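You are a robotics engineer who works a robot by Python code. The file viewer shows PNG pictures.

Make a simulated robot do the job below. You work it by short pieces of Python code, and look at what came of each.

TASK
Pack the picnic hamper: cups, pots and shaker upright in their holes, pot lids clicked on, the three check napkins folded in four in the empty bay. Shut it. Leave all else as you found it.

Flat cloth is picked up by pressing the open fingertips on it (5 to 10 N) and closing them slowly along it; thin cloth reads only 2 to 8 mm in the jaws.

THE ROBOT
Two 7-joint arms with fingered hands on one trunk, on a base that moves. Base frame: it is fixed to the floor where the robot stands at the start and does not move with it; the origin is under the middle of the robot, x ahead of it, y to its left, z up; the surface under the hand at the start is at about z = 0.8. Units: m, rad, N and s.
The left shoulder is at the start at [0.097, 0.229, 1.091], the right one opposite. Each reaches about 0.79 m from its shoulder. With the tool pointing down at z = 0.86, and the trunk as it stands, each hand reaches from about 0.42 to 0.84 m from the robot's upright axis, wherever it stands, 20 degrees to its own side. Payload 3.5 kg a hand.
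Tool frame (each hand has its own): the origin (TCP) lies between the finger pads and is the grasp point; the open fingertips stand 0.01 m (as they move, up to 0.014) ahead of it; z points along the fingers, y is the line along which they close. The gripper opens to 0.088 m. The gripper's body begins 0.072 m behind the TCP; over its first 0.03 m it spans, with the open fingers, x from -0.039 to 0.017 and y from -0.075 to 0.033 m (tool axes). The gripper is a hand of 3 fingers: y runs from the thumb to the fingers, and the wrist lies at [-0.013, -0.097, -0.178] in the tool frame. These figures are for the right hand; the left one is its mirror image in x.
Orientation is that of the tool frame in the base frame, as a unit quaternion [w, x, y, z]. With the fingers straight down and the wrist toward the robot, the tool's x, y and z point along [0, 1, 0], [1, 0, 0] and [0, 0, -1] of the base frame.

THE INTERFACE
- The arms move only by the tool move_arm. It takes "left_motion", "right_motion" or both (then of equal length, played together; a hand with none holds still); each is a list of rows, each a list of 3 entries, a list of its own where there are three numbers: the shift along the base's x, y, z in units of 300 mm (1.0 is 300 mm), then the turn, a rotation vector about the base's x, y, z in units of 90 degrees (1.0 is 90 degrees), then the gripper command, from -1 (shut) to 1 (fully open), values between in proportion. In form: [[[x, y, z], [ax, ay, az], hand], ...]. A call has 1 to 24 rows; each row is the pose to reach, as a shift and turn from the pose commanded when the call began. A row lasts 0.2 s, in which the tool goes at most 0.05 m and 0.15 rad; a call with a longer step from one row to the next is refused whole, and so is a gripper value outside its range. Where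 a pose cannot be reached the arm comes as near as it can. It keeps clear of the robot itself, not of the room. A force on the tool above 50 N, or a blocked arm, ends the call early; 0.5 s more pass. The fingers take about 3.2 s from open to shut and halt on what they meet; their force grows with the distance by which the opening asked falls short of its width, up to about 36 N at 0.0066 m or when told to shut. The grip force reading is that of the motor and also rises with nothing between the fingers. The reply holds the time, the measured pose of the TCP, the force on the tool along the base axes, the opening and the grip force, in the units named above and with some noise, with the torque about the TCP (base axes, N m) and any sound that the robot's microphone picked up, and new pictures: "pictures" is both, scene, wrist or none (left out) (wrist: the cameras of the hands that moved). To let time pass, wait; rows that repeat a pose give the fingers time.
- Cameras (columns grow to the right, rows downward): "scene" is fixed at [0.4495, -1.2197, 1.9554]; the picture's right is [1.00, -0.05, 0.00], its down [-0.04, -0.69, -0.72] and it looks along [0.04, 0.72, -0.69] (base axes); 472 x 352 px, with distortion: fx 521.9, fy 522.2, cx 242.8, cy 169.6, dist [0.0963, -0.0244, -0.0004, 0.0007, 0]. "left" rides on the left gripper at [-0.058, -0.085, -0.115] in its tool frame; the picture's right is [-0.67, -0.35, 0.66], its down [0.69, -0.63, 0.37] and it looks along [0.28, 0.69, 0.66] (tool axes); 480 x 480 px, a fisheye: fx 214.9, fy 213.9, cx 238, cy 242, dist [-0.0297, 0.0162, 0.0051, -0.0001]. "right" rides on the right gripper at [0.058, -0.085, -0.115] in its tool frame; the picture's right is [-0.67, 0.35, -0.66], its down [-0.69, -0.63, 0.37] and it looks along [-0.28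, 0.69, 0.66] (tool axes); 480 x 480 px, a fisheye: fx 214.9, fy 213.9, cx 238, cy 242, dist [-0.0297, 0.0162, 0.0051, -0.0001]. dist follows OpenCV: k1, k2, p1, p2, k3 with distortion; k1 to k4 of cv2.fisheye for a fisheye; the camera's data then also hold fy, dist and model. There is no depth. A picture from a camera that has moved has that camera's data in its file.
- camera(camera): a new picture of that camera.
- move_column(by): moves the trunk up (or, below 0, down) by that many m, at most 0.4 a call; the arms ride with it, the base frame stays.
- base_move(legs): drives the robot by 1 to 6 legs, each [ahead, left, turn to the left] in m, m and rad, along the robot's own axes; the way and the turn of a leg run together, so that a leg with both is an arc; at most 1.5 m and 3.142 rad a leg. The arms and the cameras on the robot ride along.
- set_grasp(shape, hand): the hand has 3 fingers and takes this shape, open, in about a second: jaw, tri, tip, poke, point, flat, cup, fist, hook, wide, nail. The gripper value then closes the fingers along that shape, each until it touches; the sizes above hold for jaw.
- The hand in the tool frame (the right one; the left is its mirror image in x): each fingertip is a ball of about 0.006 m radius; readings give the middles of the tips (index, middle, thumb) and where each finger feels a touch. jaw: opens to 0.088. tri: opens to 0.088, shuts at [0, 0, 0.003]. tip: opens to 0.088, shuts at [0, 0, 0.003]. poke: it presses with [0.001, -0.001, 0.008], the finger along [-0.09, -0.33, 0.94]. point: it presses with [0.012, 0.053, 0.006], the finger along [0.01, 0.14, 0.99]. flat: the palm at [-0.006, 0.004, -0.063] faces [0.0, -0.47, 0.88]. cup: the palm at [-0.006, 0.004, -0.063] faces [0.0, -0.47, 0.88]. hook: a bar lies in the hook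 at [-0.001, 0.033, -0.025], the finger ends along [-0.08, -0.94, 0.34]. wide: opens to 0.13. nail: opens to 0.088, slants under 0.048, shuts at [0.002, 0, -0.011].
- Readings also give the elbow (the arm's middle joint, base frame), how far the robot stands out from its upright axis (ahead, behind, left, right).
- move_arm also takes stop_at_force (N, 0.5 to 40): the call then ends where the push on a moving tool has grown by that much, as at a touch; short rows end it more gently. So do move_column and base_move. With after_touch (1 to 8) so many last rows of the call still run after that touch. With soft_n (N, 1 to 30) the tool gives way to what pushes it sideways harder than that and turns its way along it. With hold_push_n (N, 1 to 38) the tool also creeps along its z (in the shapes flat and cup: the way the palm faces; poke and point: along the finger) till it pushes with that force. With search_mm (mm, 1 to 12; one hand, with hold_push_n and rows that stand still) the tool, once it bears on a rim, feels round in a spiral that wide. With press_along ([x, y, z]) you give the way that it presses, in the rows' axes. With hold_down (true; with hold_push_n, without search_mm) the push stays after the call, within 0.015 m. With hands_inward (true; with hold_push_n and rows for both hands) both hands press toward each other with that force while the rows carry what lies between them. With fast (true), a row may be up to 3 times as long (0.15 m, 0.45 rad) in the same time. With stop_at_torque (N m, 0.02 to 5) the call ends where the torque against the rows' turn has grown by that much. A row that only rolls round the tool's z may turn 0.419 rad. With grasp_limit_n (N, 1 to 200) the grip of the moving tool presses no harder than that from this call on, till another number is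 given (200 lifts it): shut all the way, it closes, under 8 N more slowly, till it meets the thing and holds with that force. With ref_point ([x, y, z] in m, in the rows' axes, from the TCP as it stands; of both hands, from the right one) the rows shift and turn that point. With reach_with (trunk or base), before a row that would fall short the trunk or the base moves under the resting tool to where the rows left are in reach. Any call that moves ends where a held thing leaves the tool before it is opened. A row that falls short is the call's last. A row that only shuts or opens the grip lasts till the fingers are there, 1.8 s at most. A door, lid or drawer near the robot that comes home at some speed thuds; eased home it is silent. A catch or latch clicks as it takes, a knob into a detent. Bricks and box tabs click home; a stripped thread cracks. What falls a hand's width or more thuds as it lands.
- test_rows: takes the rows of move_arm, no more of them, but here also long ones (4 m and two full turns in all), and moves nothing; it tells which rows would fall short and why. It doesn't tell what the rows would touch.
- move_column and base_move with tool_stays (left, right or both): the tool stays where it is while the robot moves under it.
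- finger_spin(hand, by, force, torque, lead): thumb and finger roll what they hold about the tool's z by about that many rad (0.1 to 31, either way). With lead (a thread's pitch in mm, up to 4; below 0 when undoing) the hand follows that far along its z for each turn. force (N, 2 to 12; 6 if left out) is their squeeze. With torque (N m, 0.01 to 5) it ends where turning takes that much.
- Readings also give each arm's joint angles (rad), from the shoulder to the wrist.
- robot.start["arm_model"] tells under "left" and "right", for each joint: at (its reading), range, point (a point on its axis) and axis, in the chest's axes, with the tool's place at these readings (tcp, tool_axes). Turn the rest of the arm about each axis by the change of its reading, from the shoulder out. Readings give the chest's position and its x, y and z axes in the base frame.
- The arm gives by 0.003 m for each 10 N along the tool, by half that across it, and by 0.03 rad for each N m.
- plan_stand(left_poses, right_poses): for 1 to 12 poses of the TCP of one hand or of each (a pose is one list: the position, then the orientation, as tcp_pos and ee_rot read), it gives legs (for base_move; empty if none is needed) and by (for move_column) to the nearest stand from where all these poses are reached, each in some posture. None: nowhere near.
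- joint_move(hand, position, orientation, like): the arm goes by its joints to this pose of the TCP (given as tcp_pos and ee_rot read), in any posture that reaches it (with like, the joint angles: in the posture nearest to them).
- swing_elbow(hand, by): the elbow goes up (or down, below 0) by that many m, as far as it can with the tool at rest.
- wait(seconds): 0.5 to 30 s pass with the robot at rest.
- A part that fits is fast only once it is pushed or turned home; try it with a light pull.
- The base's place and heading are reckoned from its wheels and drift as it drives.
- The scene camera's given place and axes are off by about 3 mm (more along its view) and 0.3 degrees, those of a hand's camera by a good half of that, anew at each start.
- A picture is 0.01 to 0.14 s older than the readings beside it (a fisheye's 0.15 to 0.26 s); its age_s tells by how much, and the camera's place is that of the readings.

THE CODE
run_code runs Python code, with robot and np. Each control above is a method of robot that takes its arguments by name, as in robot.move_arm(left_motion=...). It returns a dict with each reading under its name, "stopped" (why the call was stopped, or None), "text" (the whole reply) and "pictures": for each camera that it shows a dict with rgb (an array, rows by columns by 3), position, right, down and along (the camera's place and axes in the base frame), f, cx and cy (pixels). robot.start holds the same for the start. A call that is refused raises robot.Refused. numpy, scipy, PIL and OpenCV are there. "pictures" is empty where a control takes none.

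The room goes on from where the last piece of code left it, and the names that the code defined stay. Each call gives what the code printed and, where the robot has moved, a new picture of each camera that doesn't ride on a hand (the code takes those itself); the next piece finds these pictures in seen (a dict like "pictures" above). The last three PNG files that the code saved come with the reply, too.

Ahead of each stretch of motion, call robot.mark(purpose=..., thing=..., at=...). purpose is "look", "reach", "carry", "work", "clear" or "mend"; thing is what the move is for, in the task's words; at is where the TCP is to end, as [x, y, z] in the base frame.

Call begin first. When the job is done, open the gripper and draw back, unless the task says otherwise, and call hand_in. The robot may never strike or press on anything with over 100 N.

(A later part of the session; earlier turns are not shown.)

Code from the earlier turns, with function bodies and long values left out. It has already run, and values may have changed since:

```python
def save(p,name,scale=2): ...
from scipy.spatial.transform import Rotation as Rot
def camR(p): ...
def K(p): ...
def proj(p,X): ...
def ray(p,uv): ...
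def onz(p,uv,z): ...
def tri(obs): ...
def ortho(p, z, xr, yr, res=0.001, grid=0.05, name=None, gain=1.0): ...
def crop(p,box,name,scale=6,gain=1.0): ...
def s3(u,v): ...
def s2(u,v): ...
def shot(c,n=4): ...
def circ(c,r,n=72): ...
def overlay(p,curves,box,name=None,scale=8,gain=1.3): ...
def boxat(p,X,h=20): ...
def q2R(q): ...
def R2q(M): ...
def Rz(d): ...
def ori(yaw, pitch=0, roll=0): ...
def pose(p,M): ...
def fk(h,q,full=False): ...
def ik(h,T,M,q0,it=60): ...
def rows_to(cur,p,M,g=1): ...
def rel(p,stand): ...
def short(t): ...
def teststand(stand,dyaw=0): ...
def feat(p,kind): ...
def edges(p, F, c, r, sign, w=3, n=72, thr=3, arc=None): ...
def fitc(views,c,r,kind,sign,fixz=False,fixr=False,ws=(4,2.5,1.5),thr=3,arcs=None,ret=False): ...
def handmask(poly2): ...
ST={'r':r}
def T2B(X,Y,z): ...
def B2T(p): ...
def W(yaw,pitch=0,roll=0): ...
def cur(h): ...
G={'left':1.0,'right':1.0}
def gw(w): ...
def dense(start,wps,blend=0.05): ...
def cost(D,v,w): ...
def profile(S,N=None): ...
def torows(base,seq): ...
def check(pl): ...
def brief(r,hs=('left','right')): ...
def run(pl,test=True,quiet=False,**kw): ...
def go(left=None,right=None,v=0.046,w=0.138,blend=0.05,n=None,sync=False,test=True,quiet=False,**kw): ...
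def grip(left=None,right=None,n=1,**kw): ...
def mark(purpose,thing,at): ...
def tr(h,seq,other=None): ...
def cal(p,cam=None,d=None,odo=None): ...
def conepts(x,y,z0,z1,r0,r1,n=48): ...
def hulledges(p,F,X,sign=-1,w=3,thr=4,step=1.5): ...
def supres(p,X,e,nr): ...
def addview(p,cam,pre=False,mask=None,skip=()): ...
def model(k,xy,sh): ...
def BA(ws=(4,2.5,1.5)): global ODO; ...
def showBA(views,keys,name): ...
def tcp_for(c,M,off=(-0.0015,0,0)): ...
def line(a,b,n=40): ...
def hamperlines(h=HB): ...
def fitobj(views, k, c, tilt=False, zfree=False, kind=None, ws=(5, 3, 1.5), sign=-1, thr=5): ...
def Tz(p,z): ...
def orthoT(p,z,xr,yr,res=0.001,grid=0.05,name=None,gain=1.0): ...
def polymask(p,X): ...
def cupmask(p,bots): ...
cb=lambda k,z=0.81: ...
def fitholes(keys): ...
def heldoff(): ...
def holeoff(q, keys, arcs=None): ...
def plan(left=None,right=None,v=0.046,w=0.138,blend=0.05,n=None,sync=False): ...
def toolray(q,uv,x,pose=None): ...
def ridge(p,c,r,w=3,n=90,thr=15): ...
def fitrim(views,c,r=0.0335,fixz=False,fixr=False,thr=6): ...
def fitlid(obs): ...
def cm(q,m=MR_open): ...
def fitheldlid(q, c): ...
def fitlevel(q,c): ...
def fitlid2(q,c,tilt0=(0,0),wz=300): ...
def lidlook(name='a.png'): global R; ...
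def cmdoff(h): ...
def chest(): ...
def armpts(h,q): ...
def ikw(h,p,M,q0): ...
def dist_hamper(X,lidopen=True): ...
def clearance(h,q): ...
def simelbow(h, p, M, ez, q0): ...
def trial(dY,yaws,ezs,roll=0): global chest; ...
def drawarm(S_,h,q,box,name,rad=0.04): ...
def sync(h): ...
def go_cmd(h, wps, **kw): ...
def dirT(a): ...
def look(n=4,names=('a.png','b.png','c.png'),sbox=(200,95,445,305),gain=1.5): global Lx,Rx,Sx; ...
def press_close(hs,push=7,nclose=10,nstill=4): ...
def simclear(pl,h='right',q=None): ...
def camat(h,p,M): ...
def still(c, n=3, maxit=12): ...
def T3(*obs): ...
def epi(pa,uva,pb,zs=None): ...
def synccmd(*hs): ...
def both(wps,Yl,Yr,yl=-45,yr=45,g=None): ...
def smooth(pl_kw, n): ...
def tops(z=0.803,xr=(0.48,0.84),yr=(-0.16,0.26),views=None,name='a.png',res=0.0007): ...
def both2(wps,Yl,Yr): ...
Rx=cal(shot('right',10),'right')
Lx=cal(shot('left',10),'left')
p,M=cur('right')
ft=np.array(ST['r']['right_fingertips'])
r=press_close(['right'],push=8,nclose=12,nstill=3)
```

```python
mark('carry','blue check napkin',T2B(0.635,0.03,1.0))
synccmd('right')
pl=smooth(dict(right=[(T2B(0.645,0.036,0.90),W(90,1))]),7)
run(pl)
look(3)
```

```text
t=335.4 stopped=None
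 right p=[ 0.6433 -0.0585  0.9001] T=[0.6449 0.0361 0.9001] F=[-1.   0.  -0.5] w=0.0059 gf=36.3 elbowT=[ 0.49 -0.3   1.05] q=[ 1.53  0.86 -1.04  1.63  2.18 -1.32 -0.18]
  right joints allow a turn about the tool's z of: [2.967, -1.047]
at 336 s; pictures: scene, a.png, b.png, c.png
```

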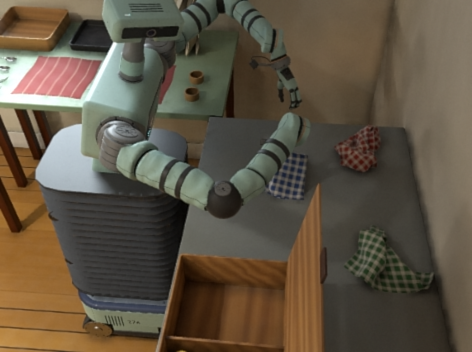

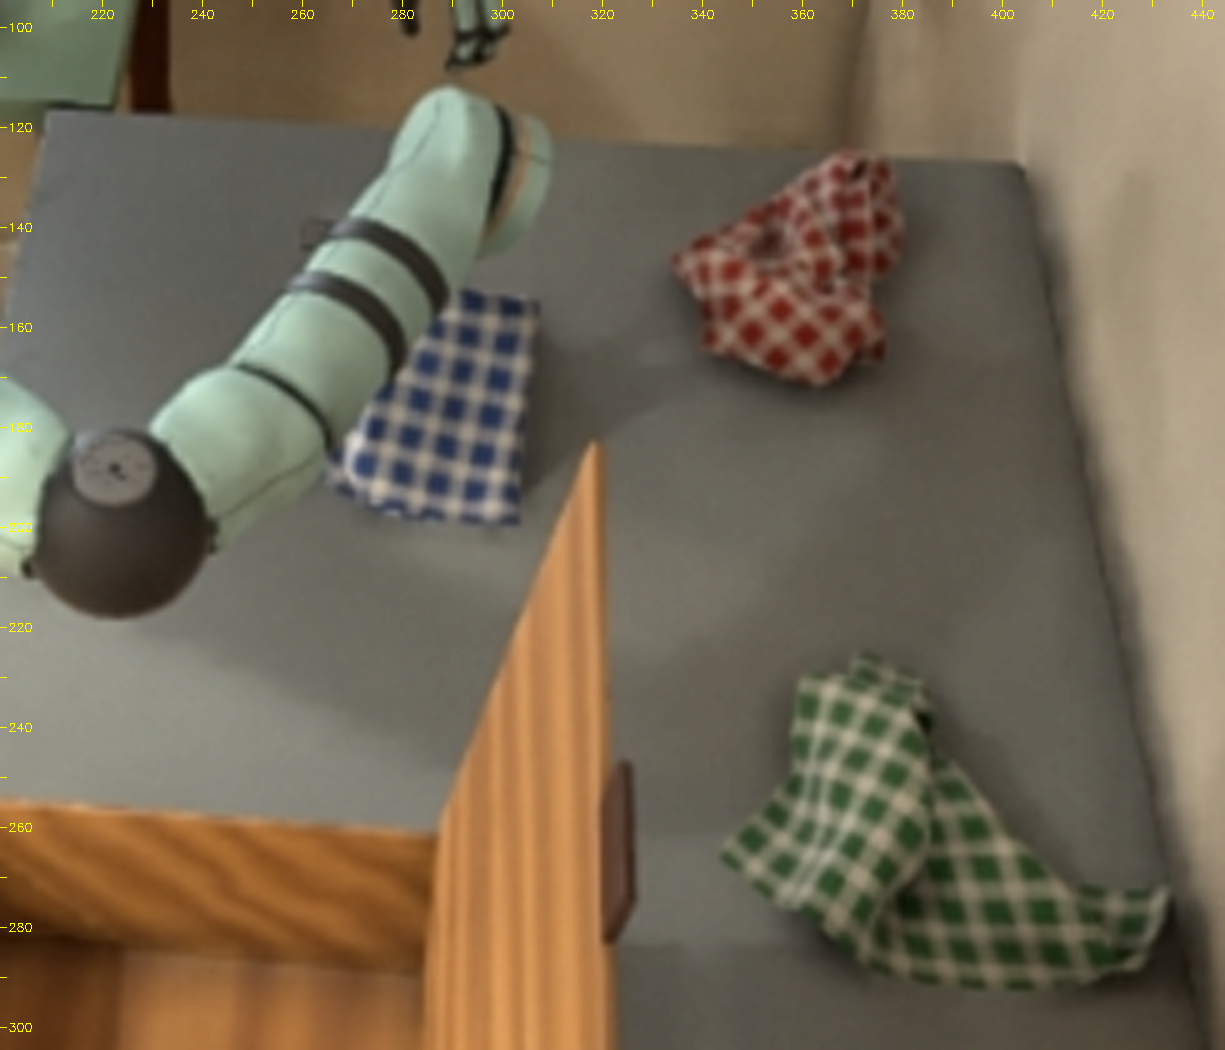

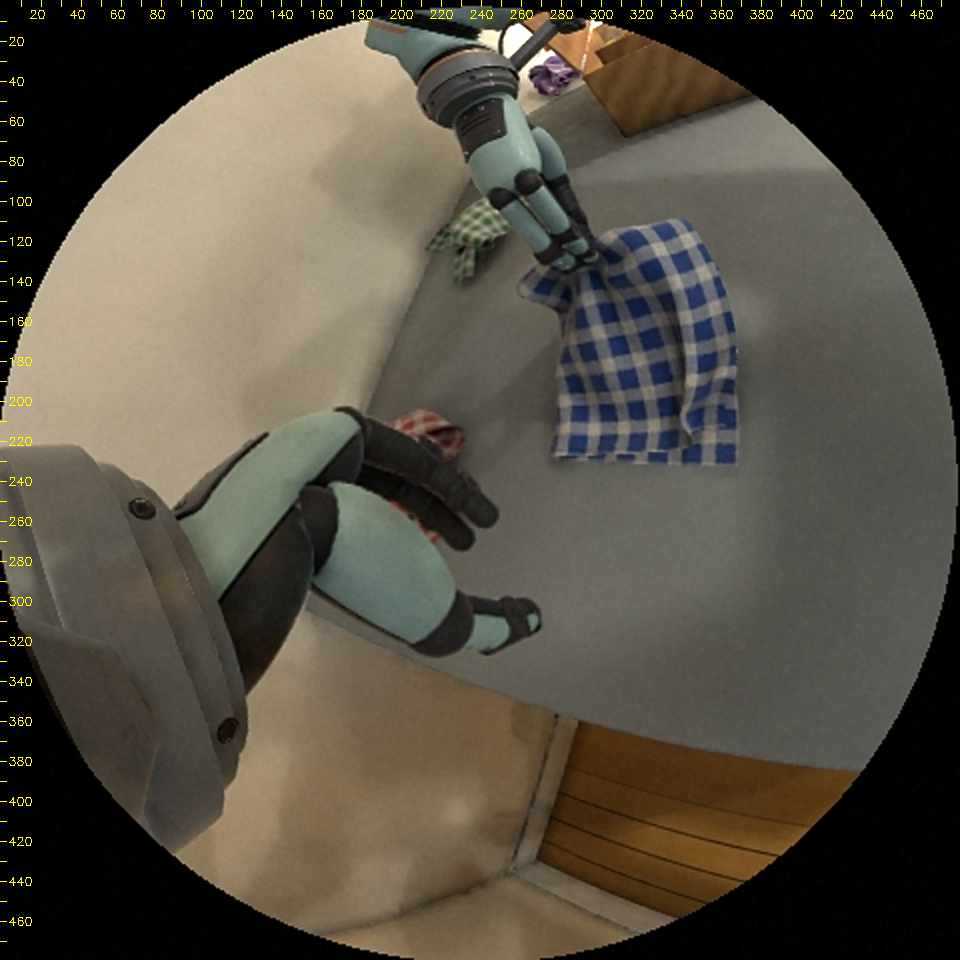

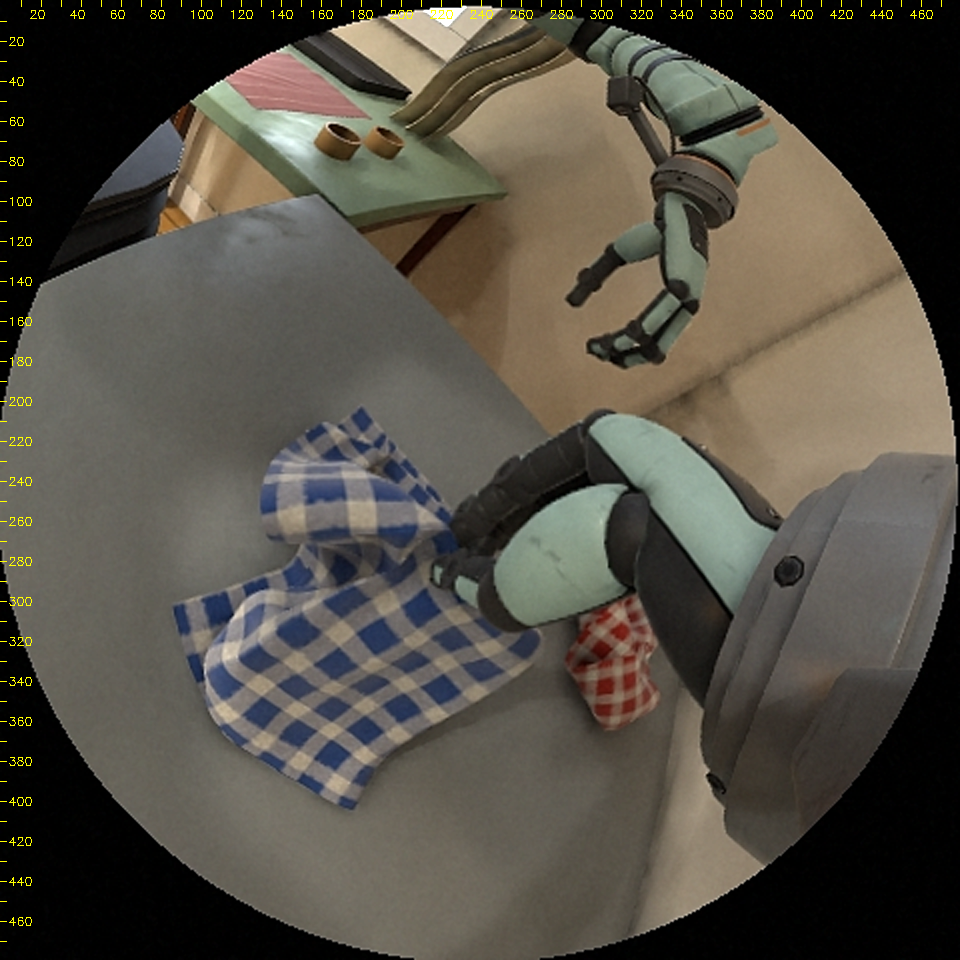

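```python
pl=smooth(dict(right=[(T2B(0.64,0.034,0.97),W(88)),(T2B(0.615,0.015,1.02),W(78))]),8)
print(check(pl),simclear(pl))
run(pl)
print(still('left'))
look(3)
```

```text
[] ((0.094, 'upper'), array([ 1.76,  1.05, -1.03,  1.79,  2.29, -1.38,  0.2 ]))
t=337.6 stopped=None
 right p=[ 0.6109 -0.0748  1.0202] T=[0.6153 0.0152 1.0202] F=[0.1 0.6 0.6] w=0.0059 gf=35.4 elbowT=[ 0.48 -0.33  1.13] q=[ 1.77  1.04 -1.03  1.8   2.29 -1.39  0.22]
  right joints allow a turn about the tool's z of: [2.618, -0.873]
8.449550623058522
at 338 s; pictures: scene, a.png, b.png, c.png
```

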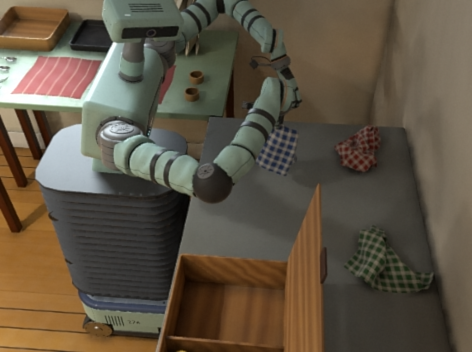

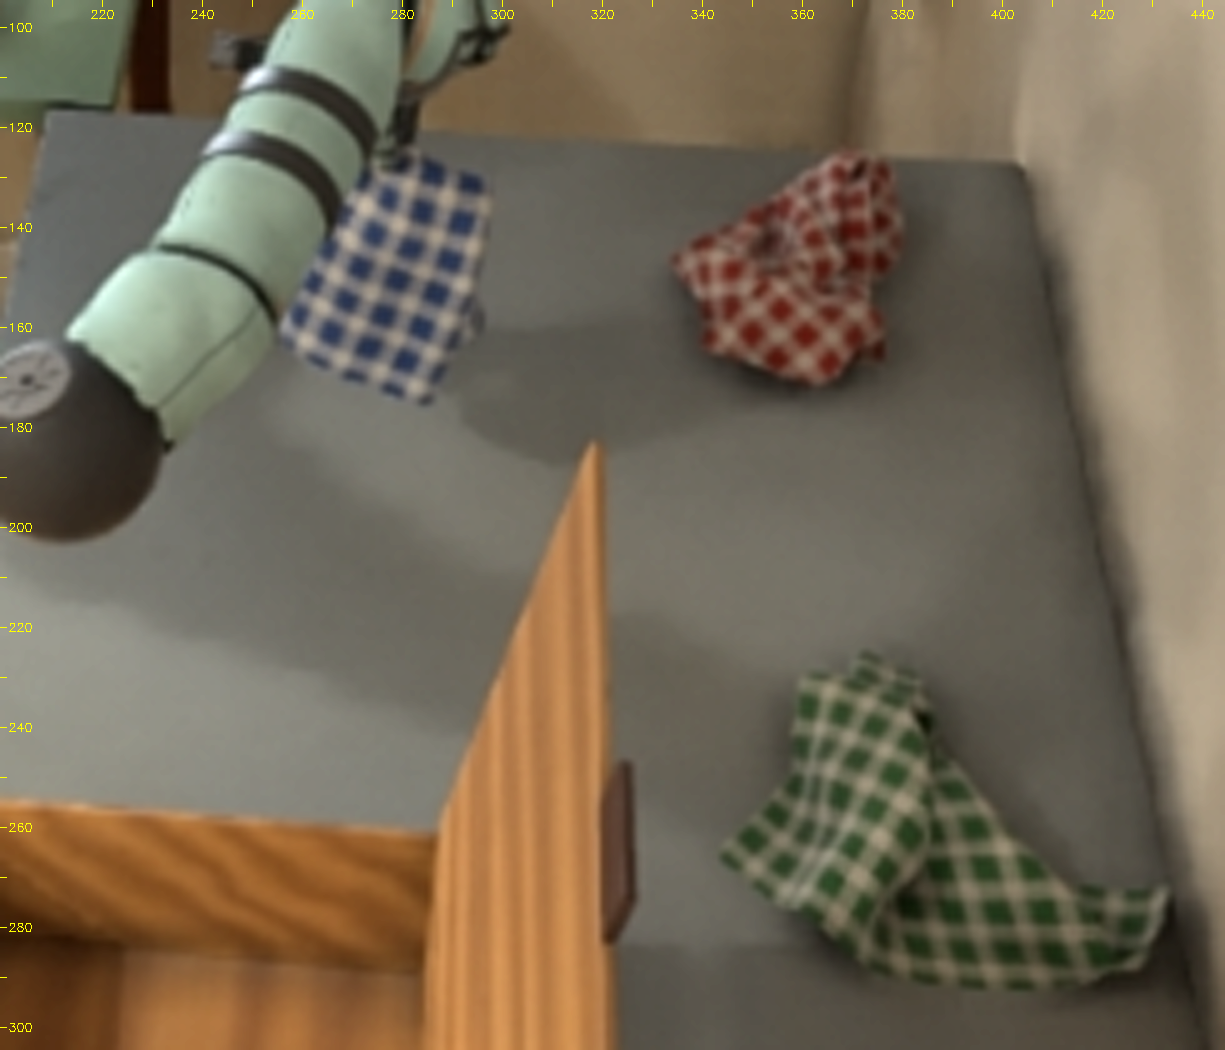

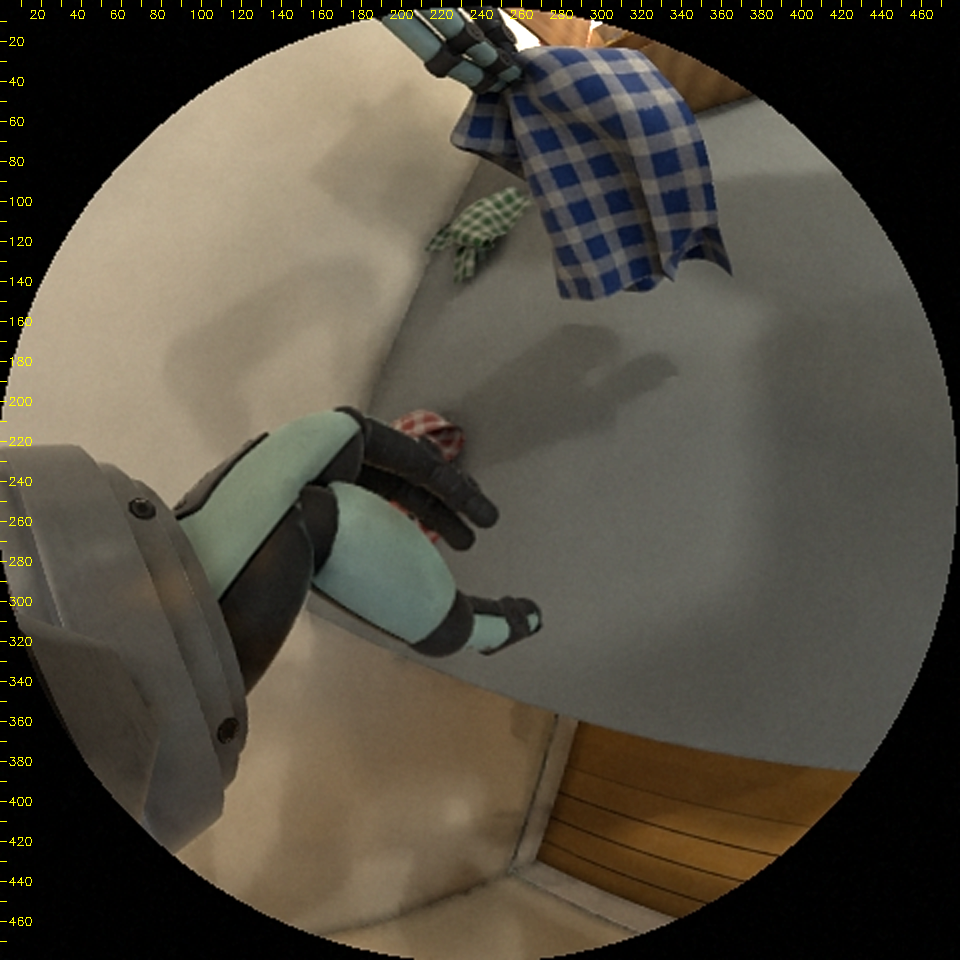

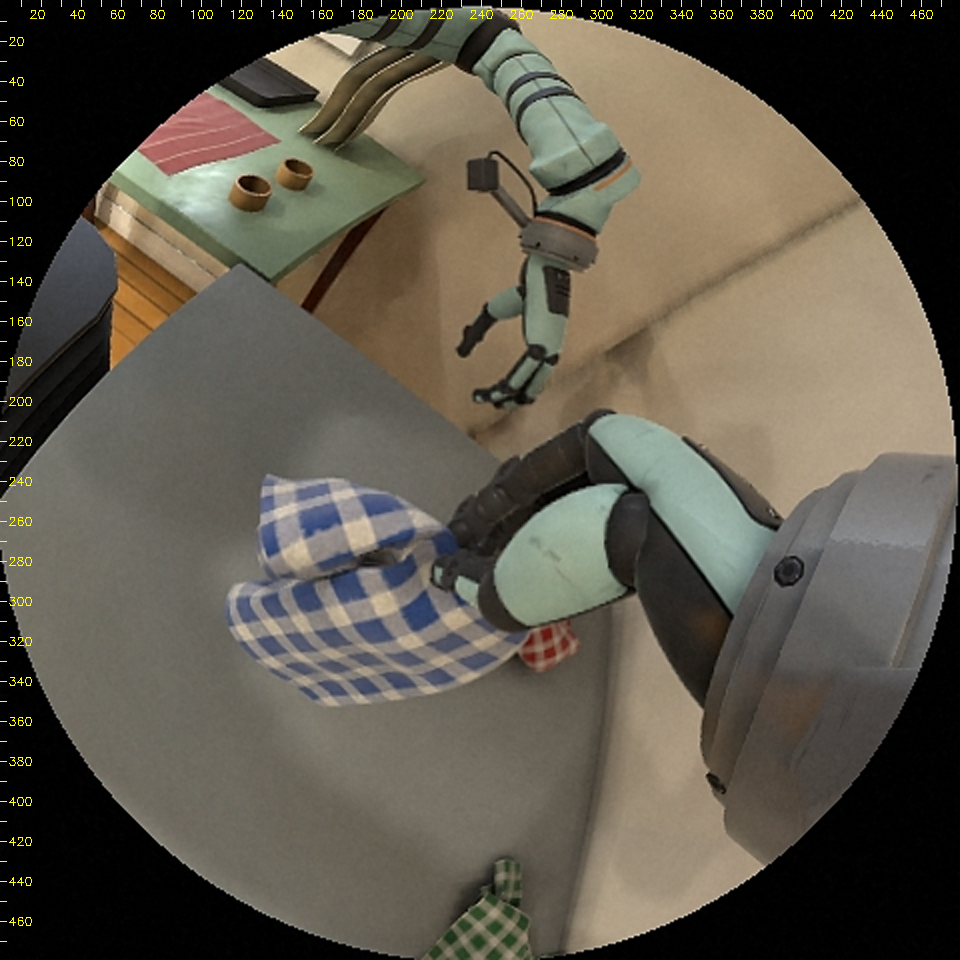

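```python
Rx=cal(shot('right',8),'right'); Lx=cal(shot('left',8),'left'); Sx=cal(shot('scene',10),'scene')
crop(Sx,(245,110,310,185),'a.png',12,1.6)
crop(Lx,(215,10,380,160),'b.png',6,1.9)
crop(Rx,(100,225,280,365),'c.png',6,1.5)
print('A far bottom',T3((Sx,(285.5,175)),(Rx,(164,351))))
print('B far bottom',T3((Sx,(296,160)),(Lx,(280,147))))
print('top far',T3((Sx,(297,131)),(Lx,(226,70))))
print('A near',T3((Sx,(256,162)),(Rx,(114,310))))
```

```text
A far bottom (array([ 0.6465, -0.0336,  0.8729]), [0.0017, 0.0017])
B far bottom (array([0.6799, 0.0409, 0.869 ]), [0.002, 0.002])
top far (array([0.6729, 0.0196, 1.0004]), [0.0005, 0.0005])
A near (array([ 0.5616, -0.0196,  0.9075]), [0.0023, 0.0023])
at 338 s; pictures: a.png, b.png, c.png
```

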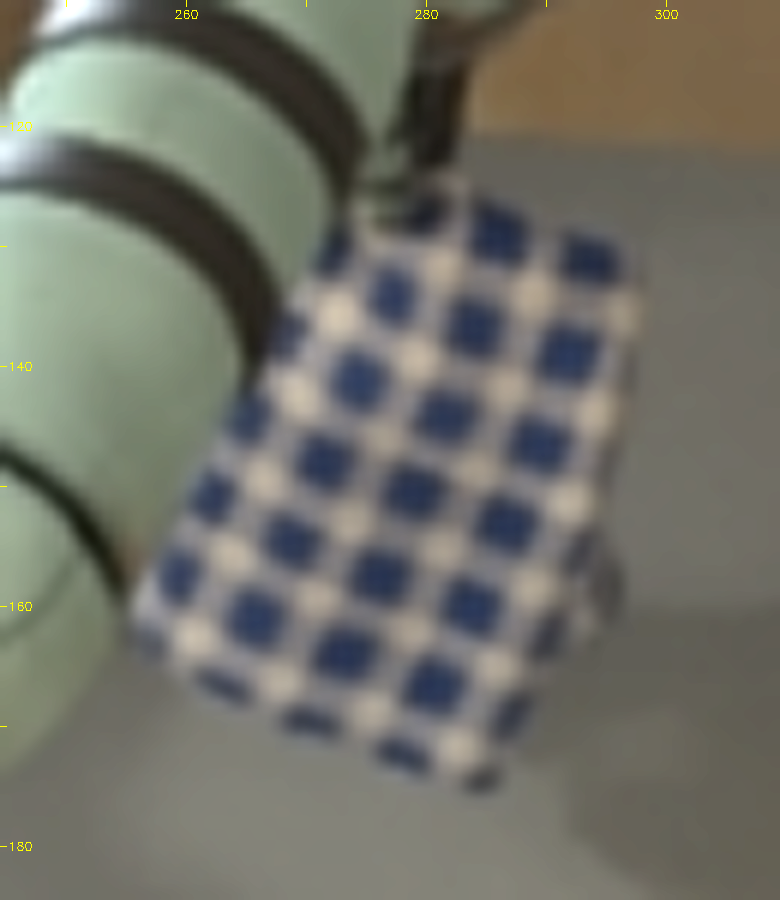

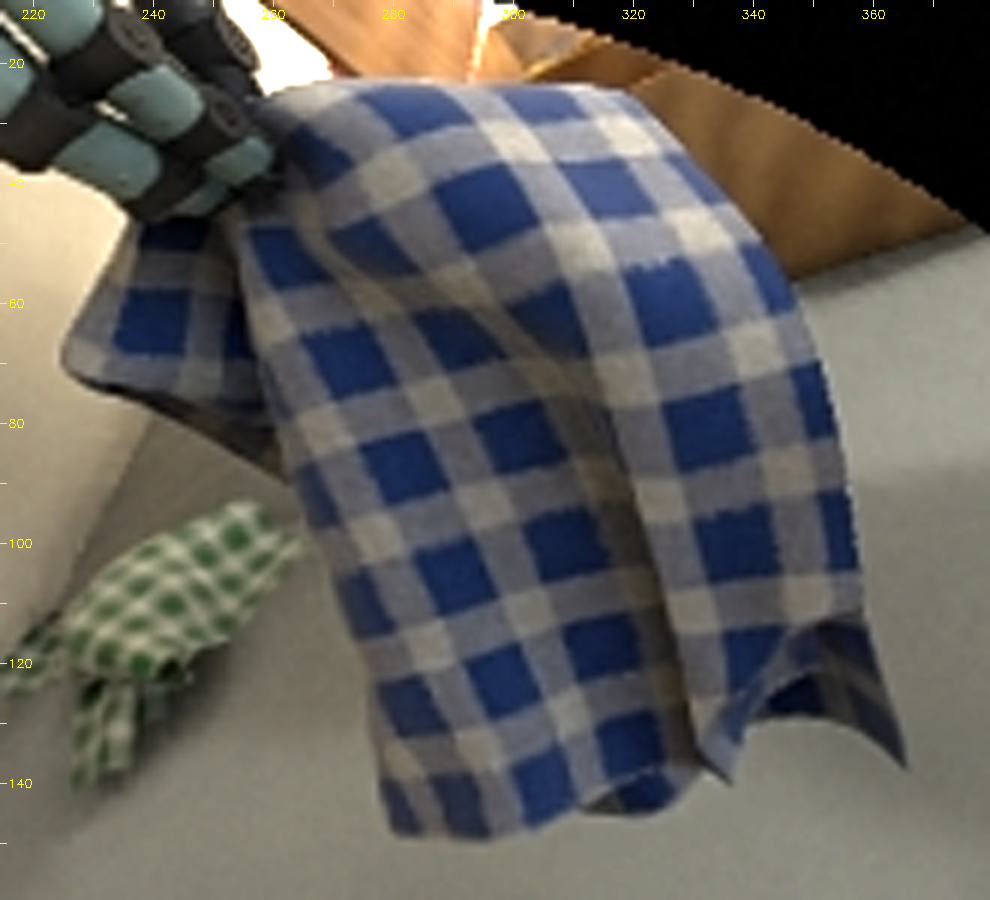

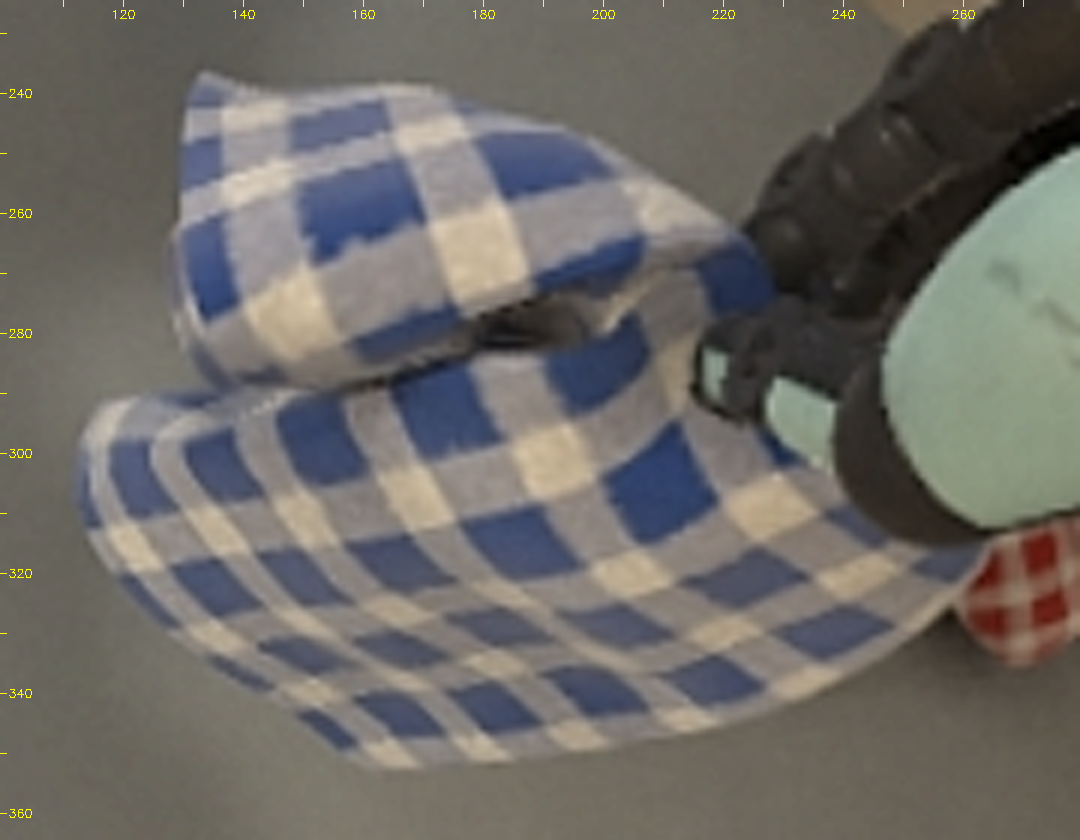

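```python
mark('carry','blue check napkin',T2B(0.55,-0.13,1.04))
pl=smooth(dict(right=[(T2B(0.55,-0.13,1.04),W(8))]),16)
print(check(pl),simclear(pl))
run(pl)
print(still('left'))
Rx=cal(shot('right',8),'right'); Lx=cal(shot('left',10),'left'); Sx=cal(shot('scene',10),'scene')
crop(Sx,(215,110,310,225),'a.png',8,1.6)
crop(Lx,(230,0,370,130),'b.png',7,1.9)
crop(Rx,(80,200,300,400),'c.png',5,1.5)
```

```text
[] ((0.158, 'upper'), array([ 2.02,  1.6 , -1.22,  2.38,  2.01, -1.61,  1.66]))
t=341.9 stopped=None
 right p=[ 0.5245 -0.2094  1.0397] T=[ 0.5495 -0.1305  1.0397] F=[ 0.1 -0.1 -0.1] w=0.0028 gf=36.2 elbowT=[ 0.34 -0.42  1.19] q=[ 2.02  1.6  -1.22  2.39  2.01 -1.61  1.67]
  right joints allow a turn about the tool's z of: [1.571, -1.571]
4.422073772996728
at 342 s; pictures: scene, a.png, b.png, c.png
```

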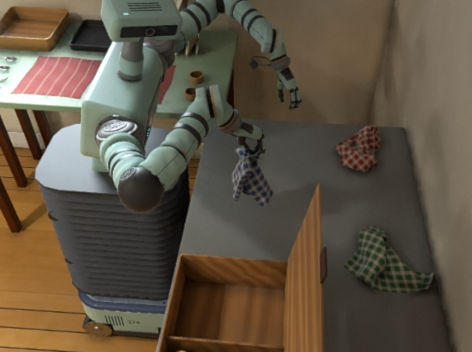

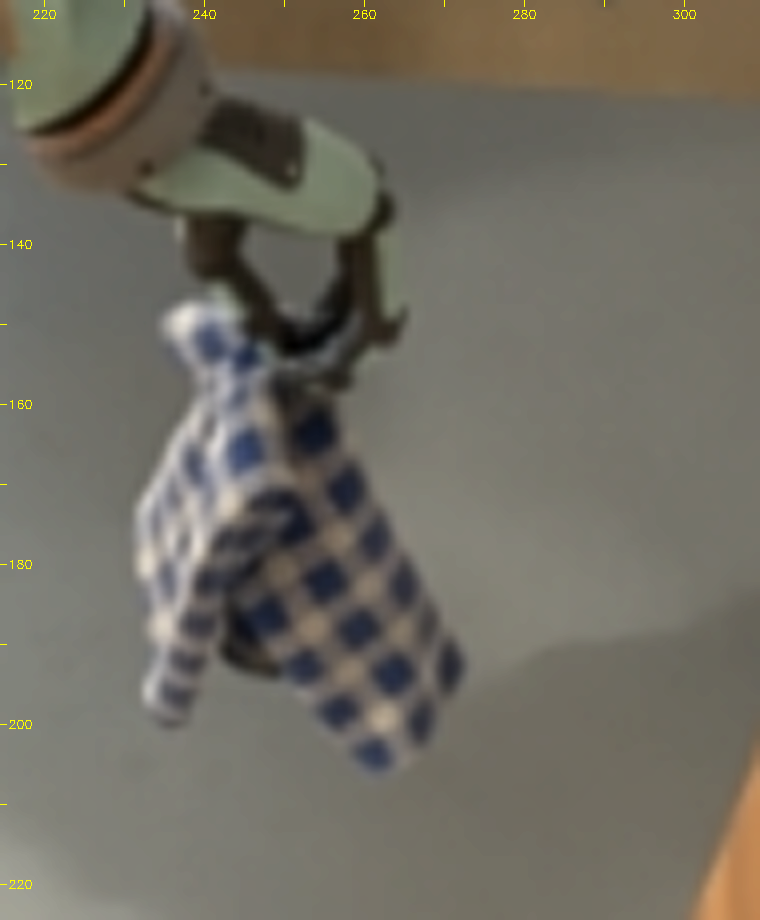

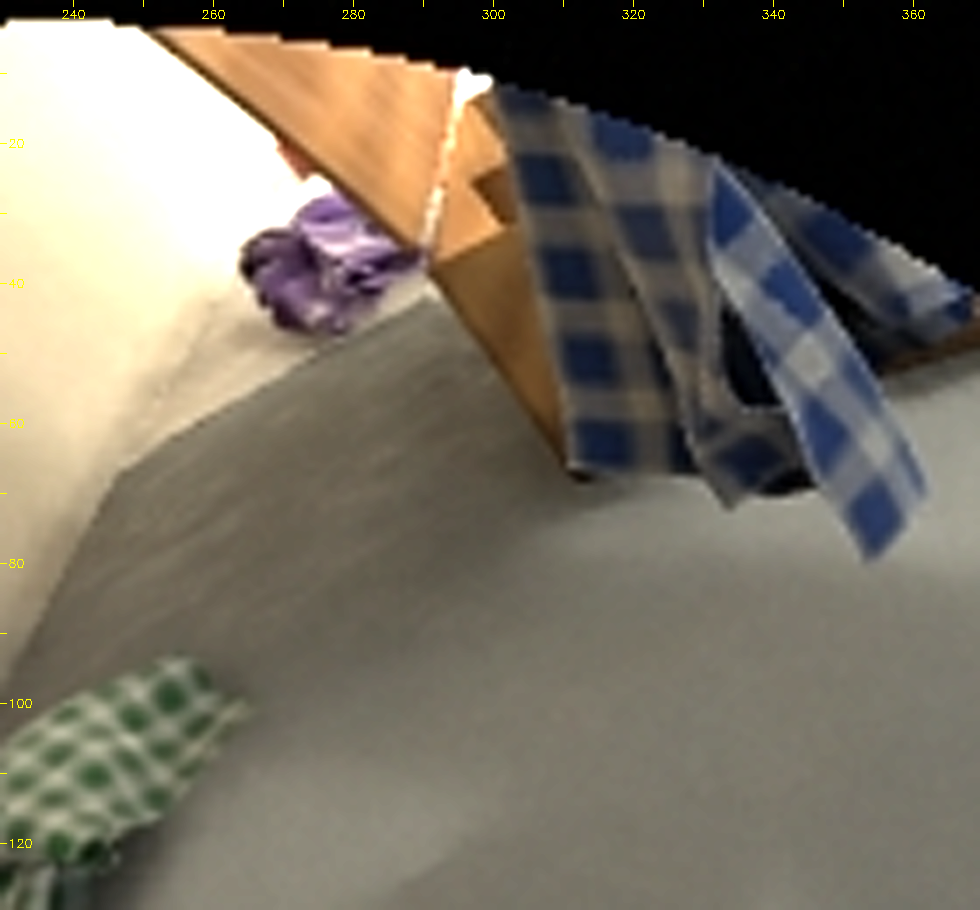

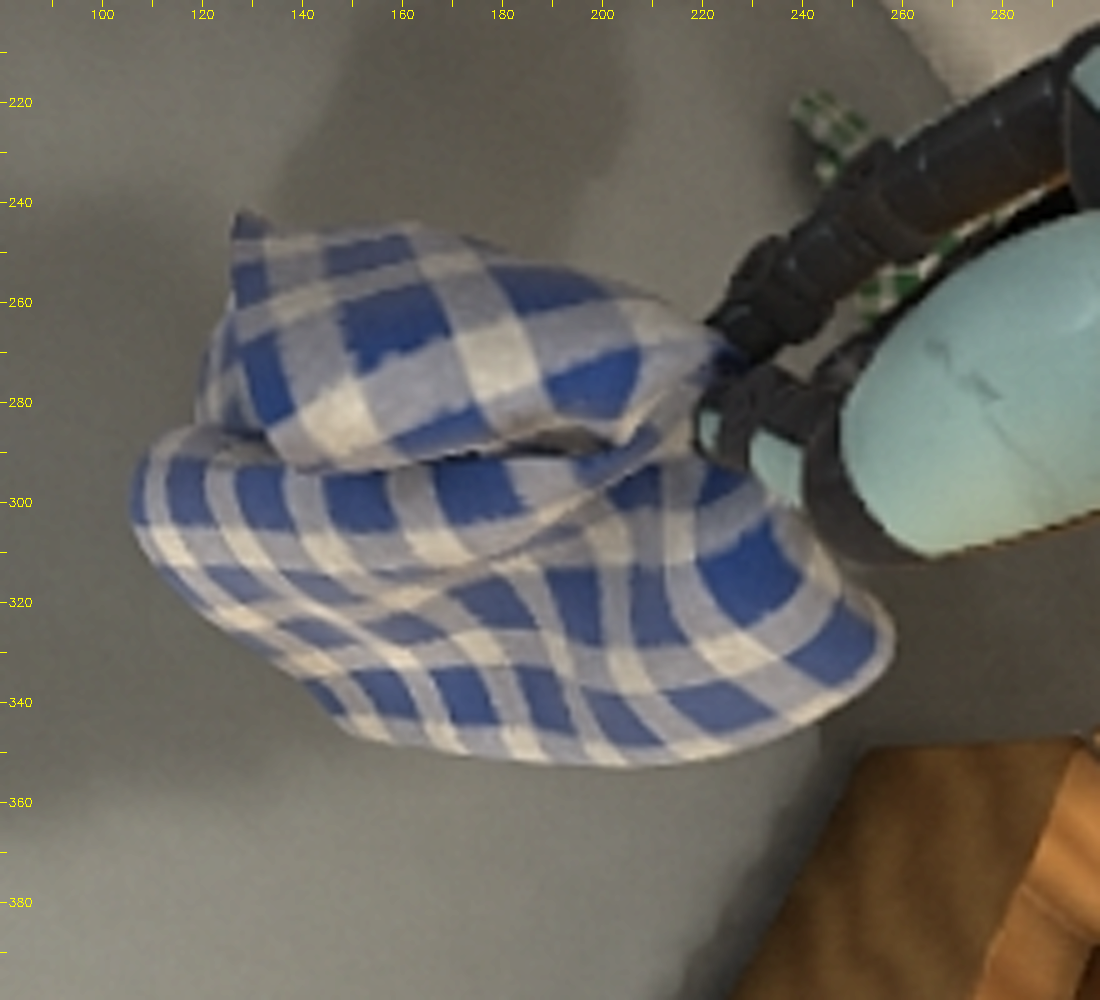

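```python
print('A crease-side bottom',T3((Sx,(235,199)),(Rx,(150,347))))
print('B crease-side bottom',T3((Sx,(262,205.5)),(Lx,(311,66))))
print('top crease-side',T3((Sx,(250,171)),(Rx,(258,328))))
print('top open-side',T3((Sx,(236,149)),(Rx,(135,290))))
print('B open corner',T3((Rx,(127,242)),(Lx,(354,79))))
print(ST['r']['right_fingertips'])
crop(Lx,(290,0,380,90),'b.png',11,2.6)
crop(Lx,(0,0,480,480),'a.png',2,1.5)
```

```text
A crease-side bottom (array([ 0.508 , -0.1585,  0.8914]), [0.0027, 0.0027])
B crease-side bottom (array([ 0.6039, -0.1657,  0.8853]), [0.0178, 0.0178])
top crease-side (array([ 0.5526, -0.1836,  1.0276]), [0.0012, 0.0012])
top open-side (array([ 0.5066, -0.0905,  1.0163]), [0.0022, 0.0022])
B open corner (array([ 0.5633, -0.0422,  0.8964]), [0.0139, 0.0139])
[[0.006, 0.0078, 0.0035], [-0.0115, 0.0038, -0.0003], [0.0, -0.0003, -0.0003]]
at 342 s; pictures: b.png, a.png
```

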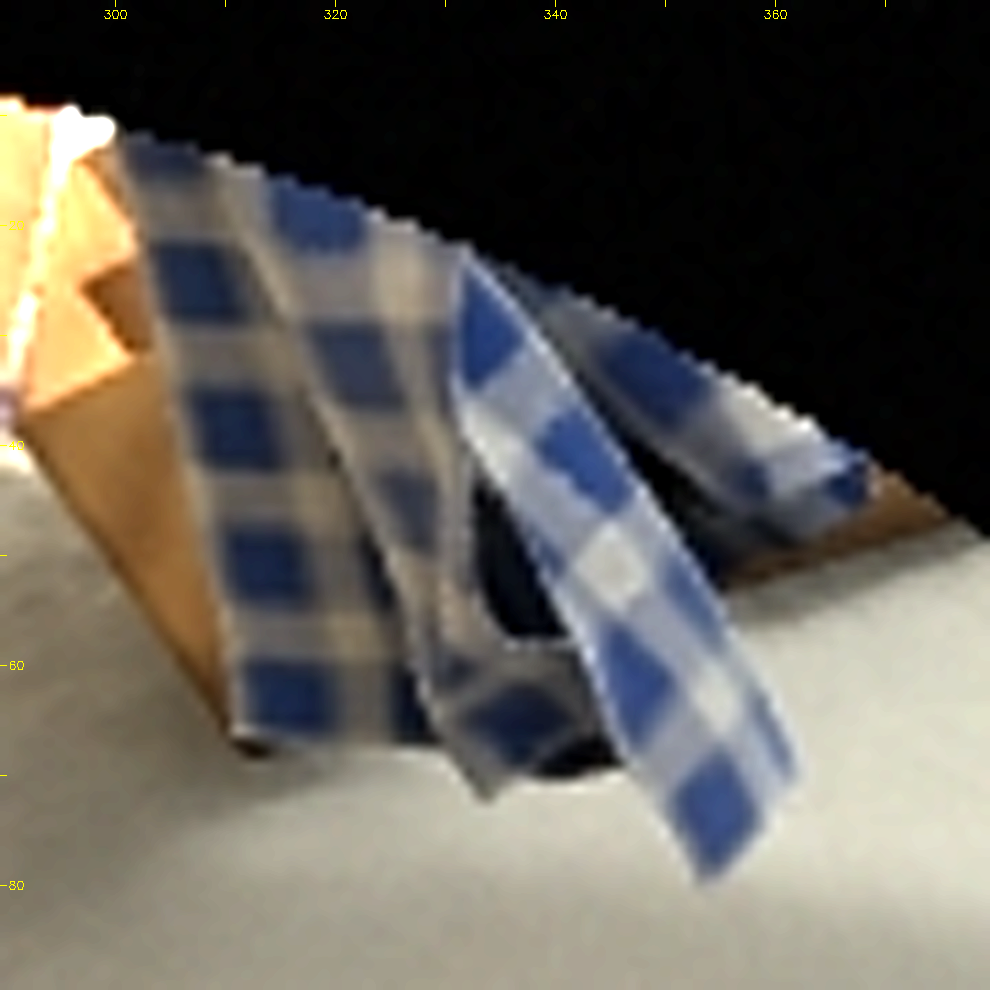

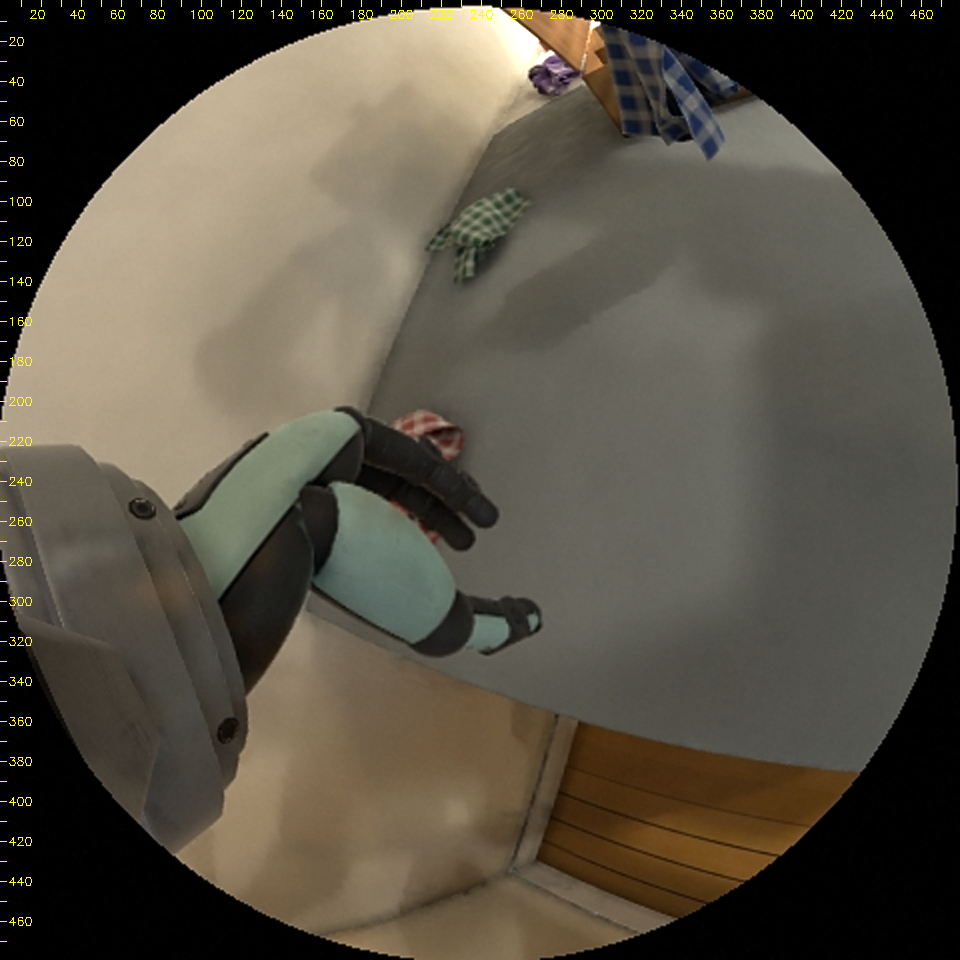

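```python
wp=[(T2B(0.53,-0.22,1.105),W(4)),(T2B(0.475,-0.44,1.11),W(0,-5)),(T2B(0.465,-0.495,1.09),W(0,-8)),(T2B(0.455,-0.495,1.03),W(0,-12))]
pl=smooth(dict(right=wp),20)
print(check(pl),simclear(pl))
print(tr('right',[(p,M) for p,M in wp]+[(T2B(0.425,-0.495,0.96),W(0,-15)),(T2B(0.52,-0.495,0.93),W(0,-15)),(T2B(0.585,-0.495,0.86),W(0,-5))]))
pl2={'right':[(p,M,-1) for p,M in wp+[(T2B(0.425,-0.495,0.96),W(0,-15)),(T2B(0.52,-0.495,0.93),W(0,-15)),(T2B(0.585,-0.495,0.86),W(0,-5))]]}
q=np.array(ST['r']['right_joint angles'])
for p,M,_ in pl2['right']:
    q,e=ikw('right',p,M,q); print(B2T(p).round(3),q.round(2),np.round(e,4),{k:min(v) for k,v in clearance('right',q).items()})
print([j['range'] for j in robot.start['arm_model']['right']['joints']] if 'joints' in robot.start['arm_model']['right'] else robot.start['arm_model']['right'])
```

```text
[] ((0.079, 'fing'), array([ 2.05,  2.37, -1.57,  1.81,  2.37, -1.71,  0.41]))
ok
[ 0.53  -0.22   1.105] [ 2.08  1.88 -1.15  2.27  2.28 -1.72  1.39] 0.0 {'upper': 0.217, 'fore': 0.245, 'wrist': 0.21, 'cam': 0.31, 'palm': 0.186, 'fing': 0.165, 'thumb': 0.223}
[ 0.475 -0.44   1.11 ] [ 1.45  2.41 -0.97  1.85  2.58 -1.5   0.41] 0.0 {'upper': 0.249, 'fore': 0.276, 'wrist': 0.219, 'cam': 0.285, 'palm': 0.174, 'fing': 0.141, 'thumb': 0.182}
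[ 0.465 -0.495  1.09 ] [ 1.47  2.38 -1.1   1.69  2.6  -1.54  0.24] 0.0001 {'upper': 0.247, 'fore': 0.271, 'wrist': 0.22, 'cam': 0.276, 'palm': 0.177, 'fing': 0.142, 'thumb': 0.165}
[ 0.455 -0.495  1.03 ] [ 1.48  2.4  -1.27  1.8   2.51 -1.4   0.18] 0.0001 {'upper': 0.247, 'fore': 0.252, 'wrist': 0.182, 'cam': 0.22, 'palm': 0.144, 'fing': 0.079, 'thumb': 0.108}
[ 0.425 -0.495  0.96 ] [ 1.49  2.46 -1.49  1.93  2.39 -1.2   0.08] 0.0001 {'upper': 0.249, 'fore': 0.187, 'wrist': 0.113, 'cam': 0.154, 'palm': 0.073, 'fing': 0.006, 'thumb': 0.043}
[ 0.52  -0.495  0.93 ] [ 1.45  2.14 -1.45  1.73  2.28 -1.14  0.19] 0.0 {'upper': 0.227, 'fore': 0.157, 'wrist': 0.083, 'cam': 0.123, 'palm': 0.043, 'fing': -0.018, 'thumb': 0.011}
[ 0.585 -0.495  0.86 ] [ 1.41  1.97 -1.61  1.65  2.15 -0.68  0.05] 0.0 {'upper': 0.205, 'fore': 0.076, 'wrist': 0.009, 'cam': 0.042, 'palm': -0.023, 'fing': -0.018, 'thumb': -0.012}
{'at': [1.71566, 2.25514, -0.73321, 1.82439, 2.67856, -1.95686, 0.87092], 'range': [[-1.15192, 2.96706], [-0.40143, 2.56563], [-2.56563, 2.56563], [0.03491, 2.51327], [-2.86234, 2.86234], [-2.86234, 2.86234], [-3.00197, 3.00197]], 'point': [[0.037, -0.1713, 0.001], [0.0567, -0.232, 0.0229], [0.0231, -0.3134, 0.043], [-0.0408, -0.5032, 0.1149], [0.0057, -0.5072, 0.1987], [0.1188, -0.4623, 0.3503], [0.1618, -0.4623, 0.316]], 'axis': [[-0.0011, -0.9549, 0.297], [0.1467, -0.2939, -0.9445], [-0.3719, -0.9012, 0.2227], [-0.7792, 0.4334, 0.4527], [0.5817, 0.2311, 0.7799], [0.8043, -0.5572, 0.2065], [0.7815, -0.0008, -0.6239]], 'slides': [False, False, False, False, False, False, False], 'tcp': [0.2568, -0.4498, 0.2021], 'tool_axes': [[-0.0003, 1.0, -0.0017], [0.9686, 0.0007, 0.2487], [0.2487, -0.0016, -0.9686]]}
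at 342 s; pictures: scene
```

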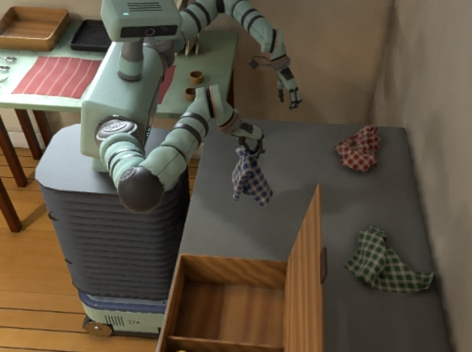

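```python
mark('carry','blue check napkin',T2B(0.585,-0.495,0.86))
pl=smooth(dict(right=wp),22)
run(pl)
print(still('right'))
look(4,sbox=(160,190,320,350))
print(ST['r']['right_fingertips'])
```

```text
t=347.4 stopped=None
 right p=[ 0.3779 -0.5559  1.0309] T=[ 0.4551 -0.4947  1.0309] F=[ 0.7 -0.7  0.4] w=0.0024 gf=36.1 elbowT=[ 0.13 -0.45  1.13] q=[ 2.09  2.37 -1.57  1.82  2.38 -1.75  0.44]
  right joints allow a turn about the tool's z of: [1.745, -0.698]
7.554212448415519
[[0.0065, 0.0092, 0.0031], [-0.0115, 0.0038, -0.0003], [0.0, -0.0003, -0.0003]]
at 348 s; pictures: scene, a.png, b.png, c.png
```

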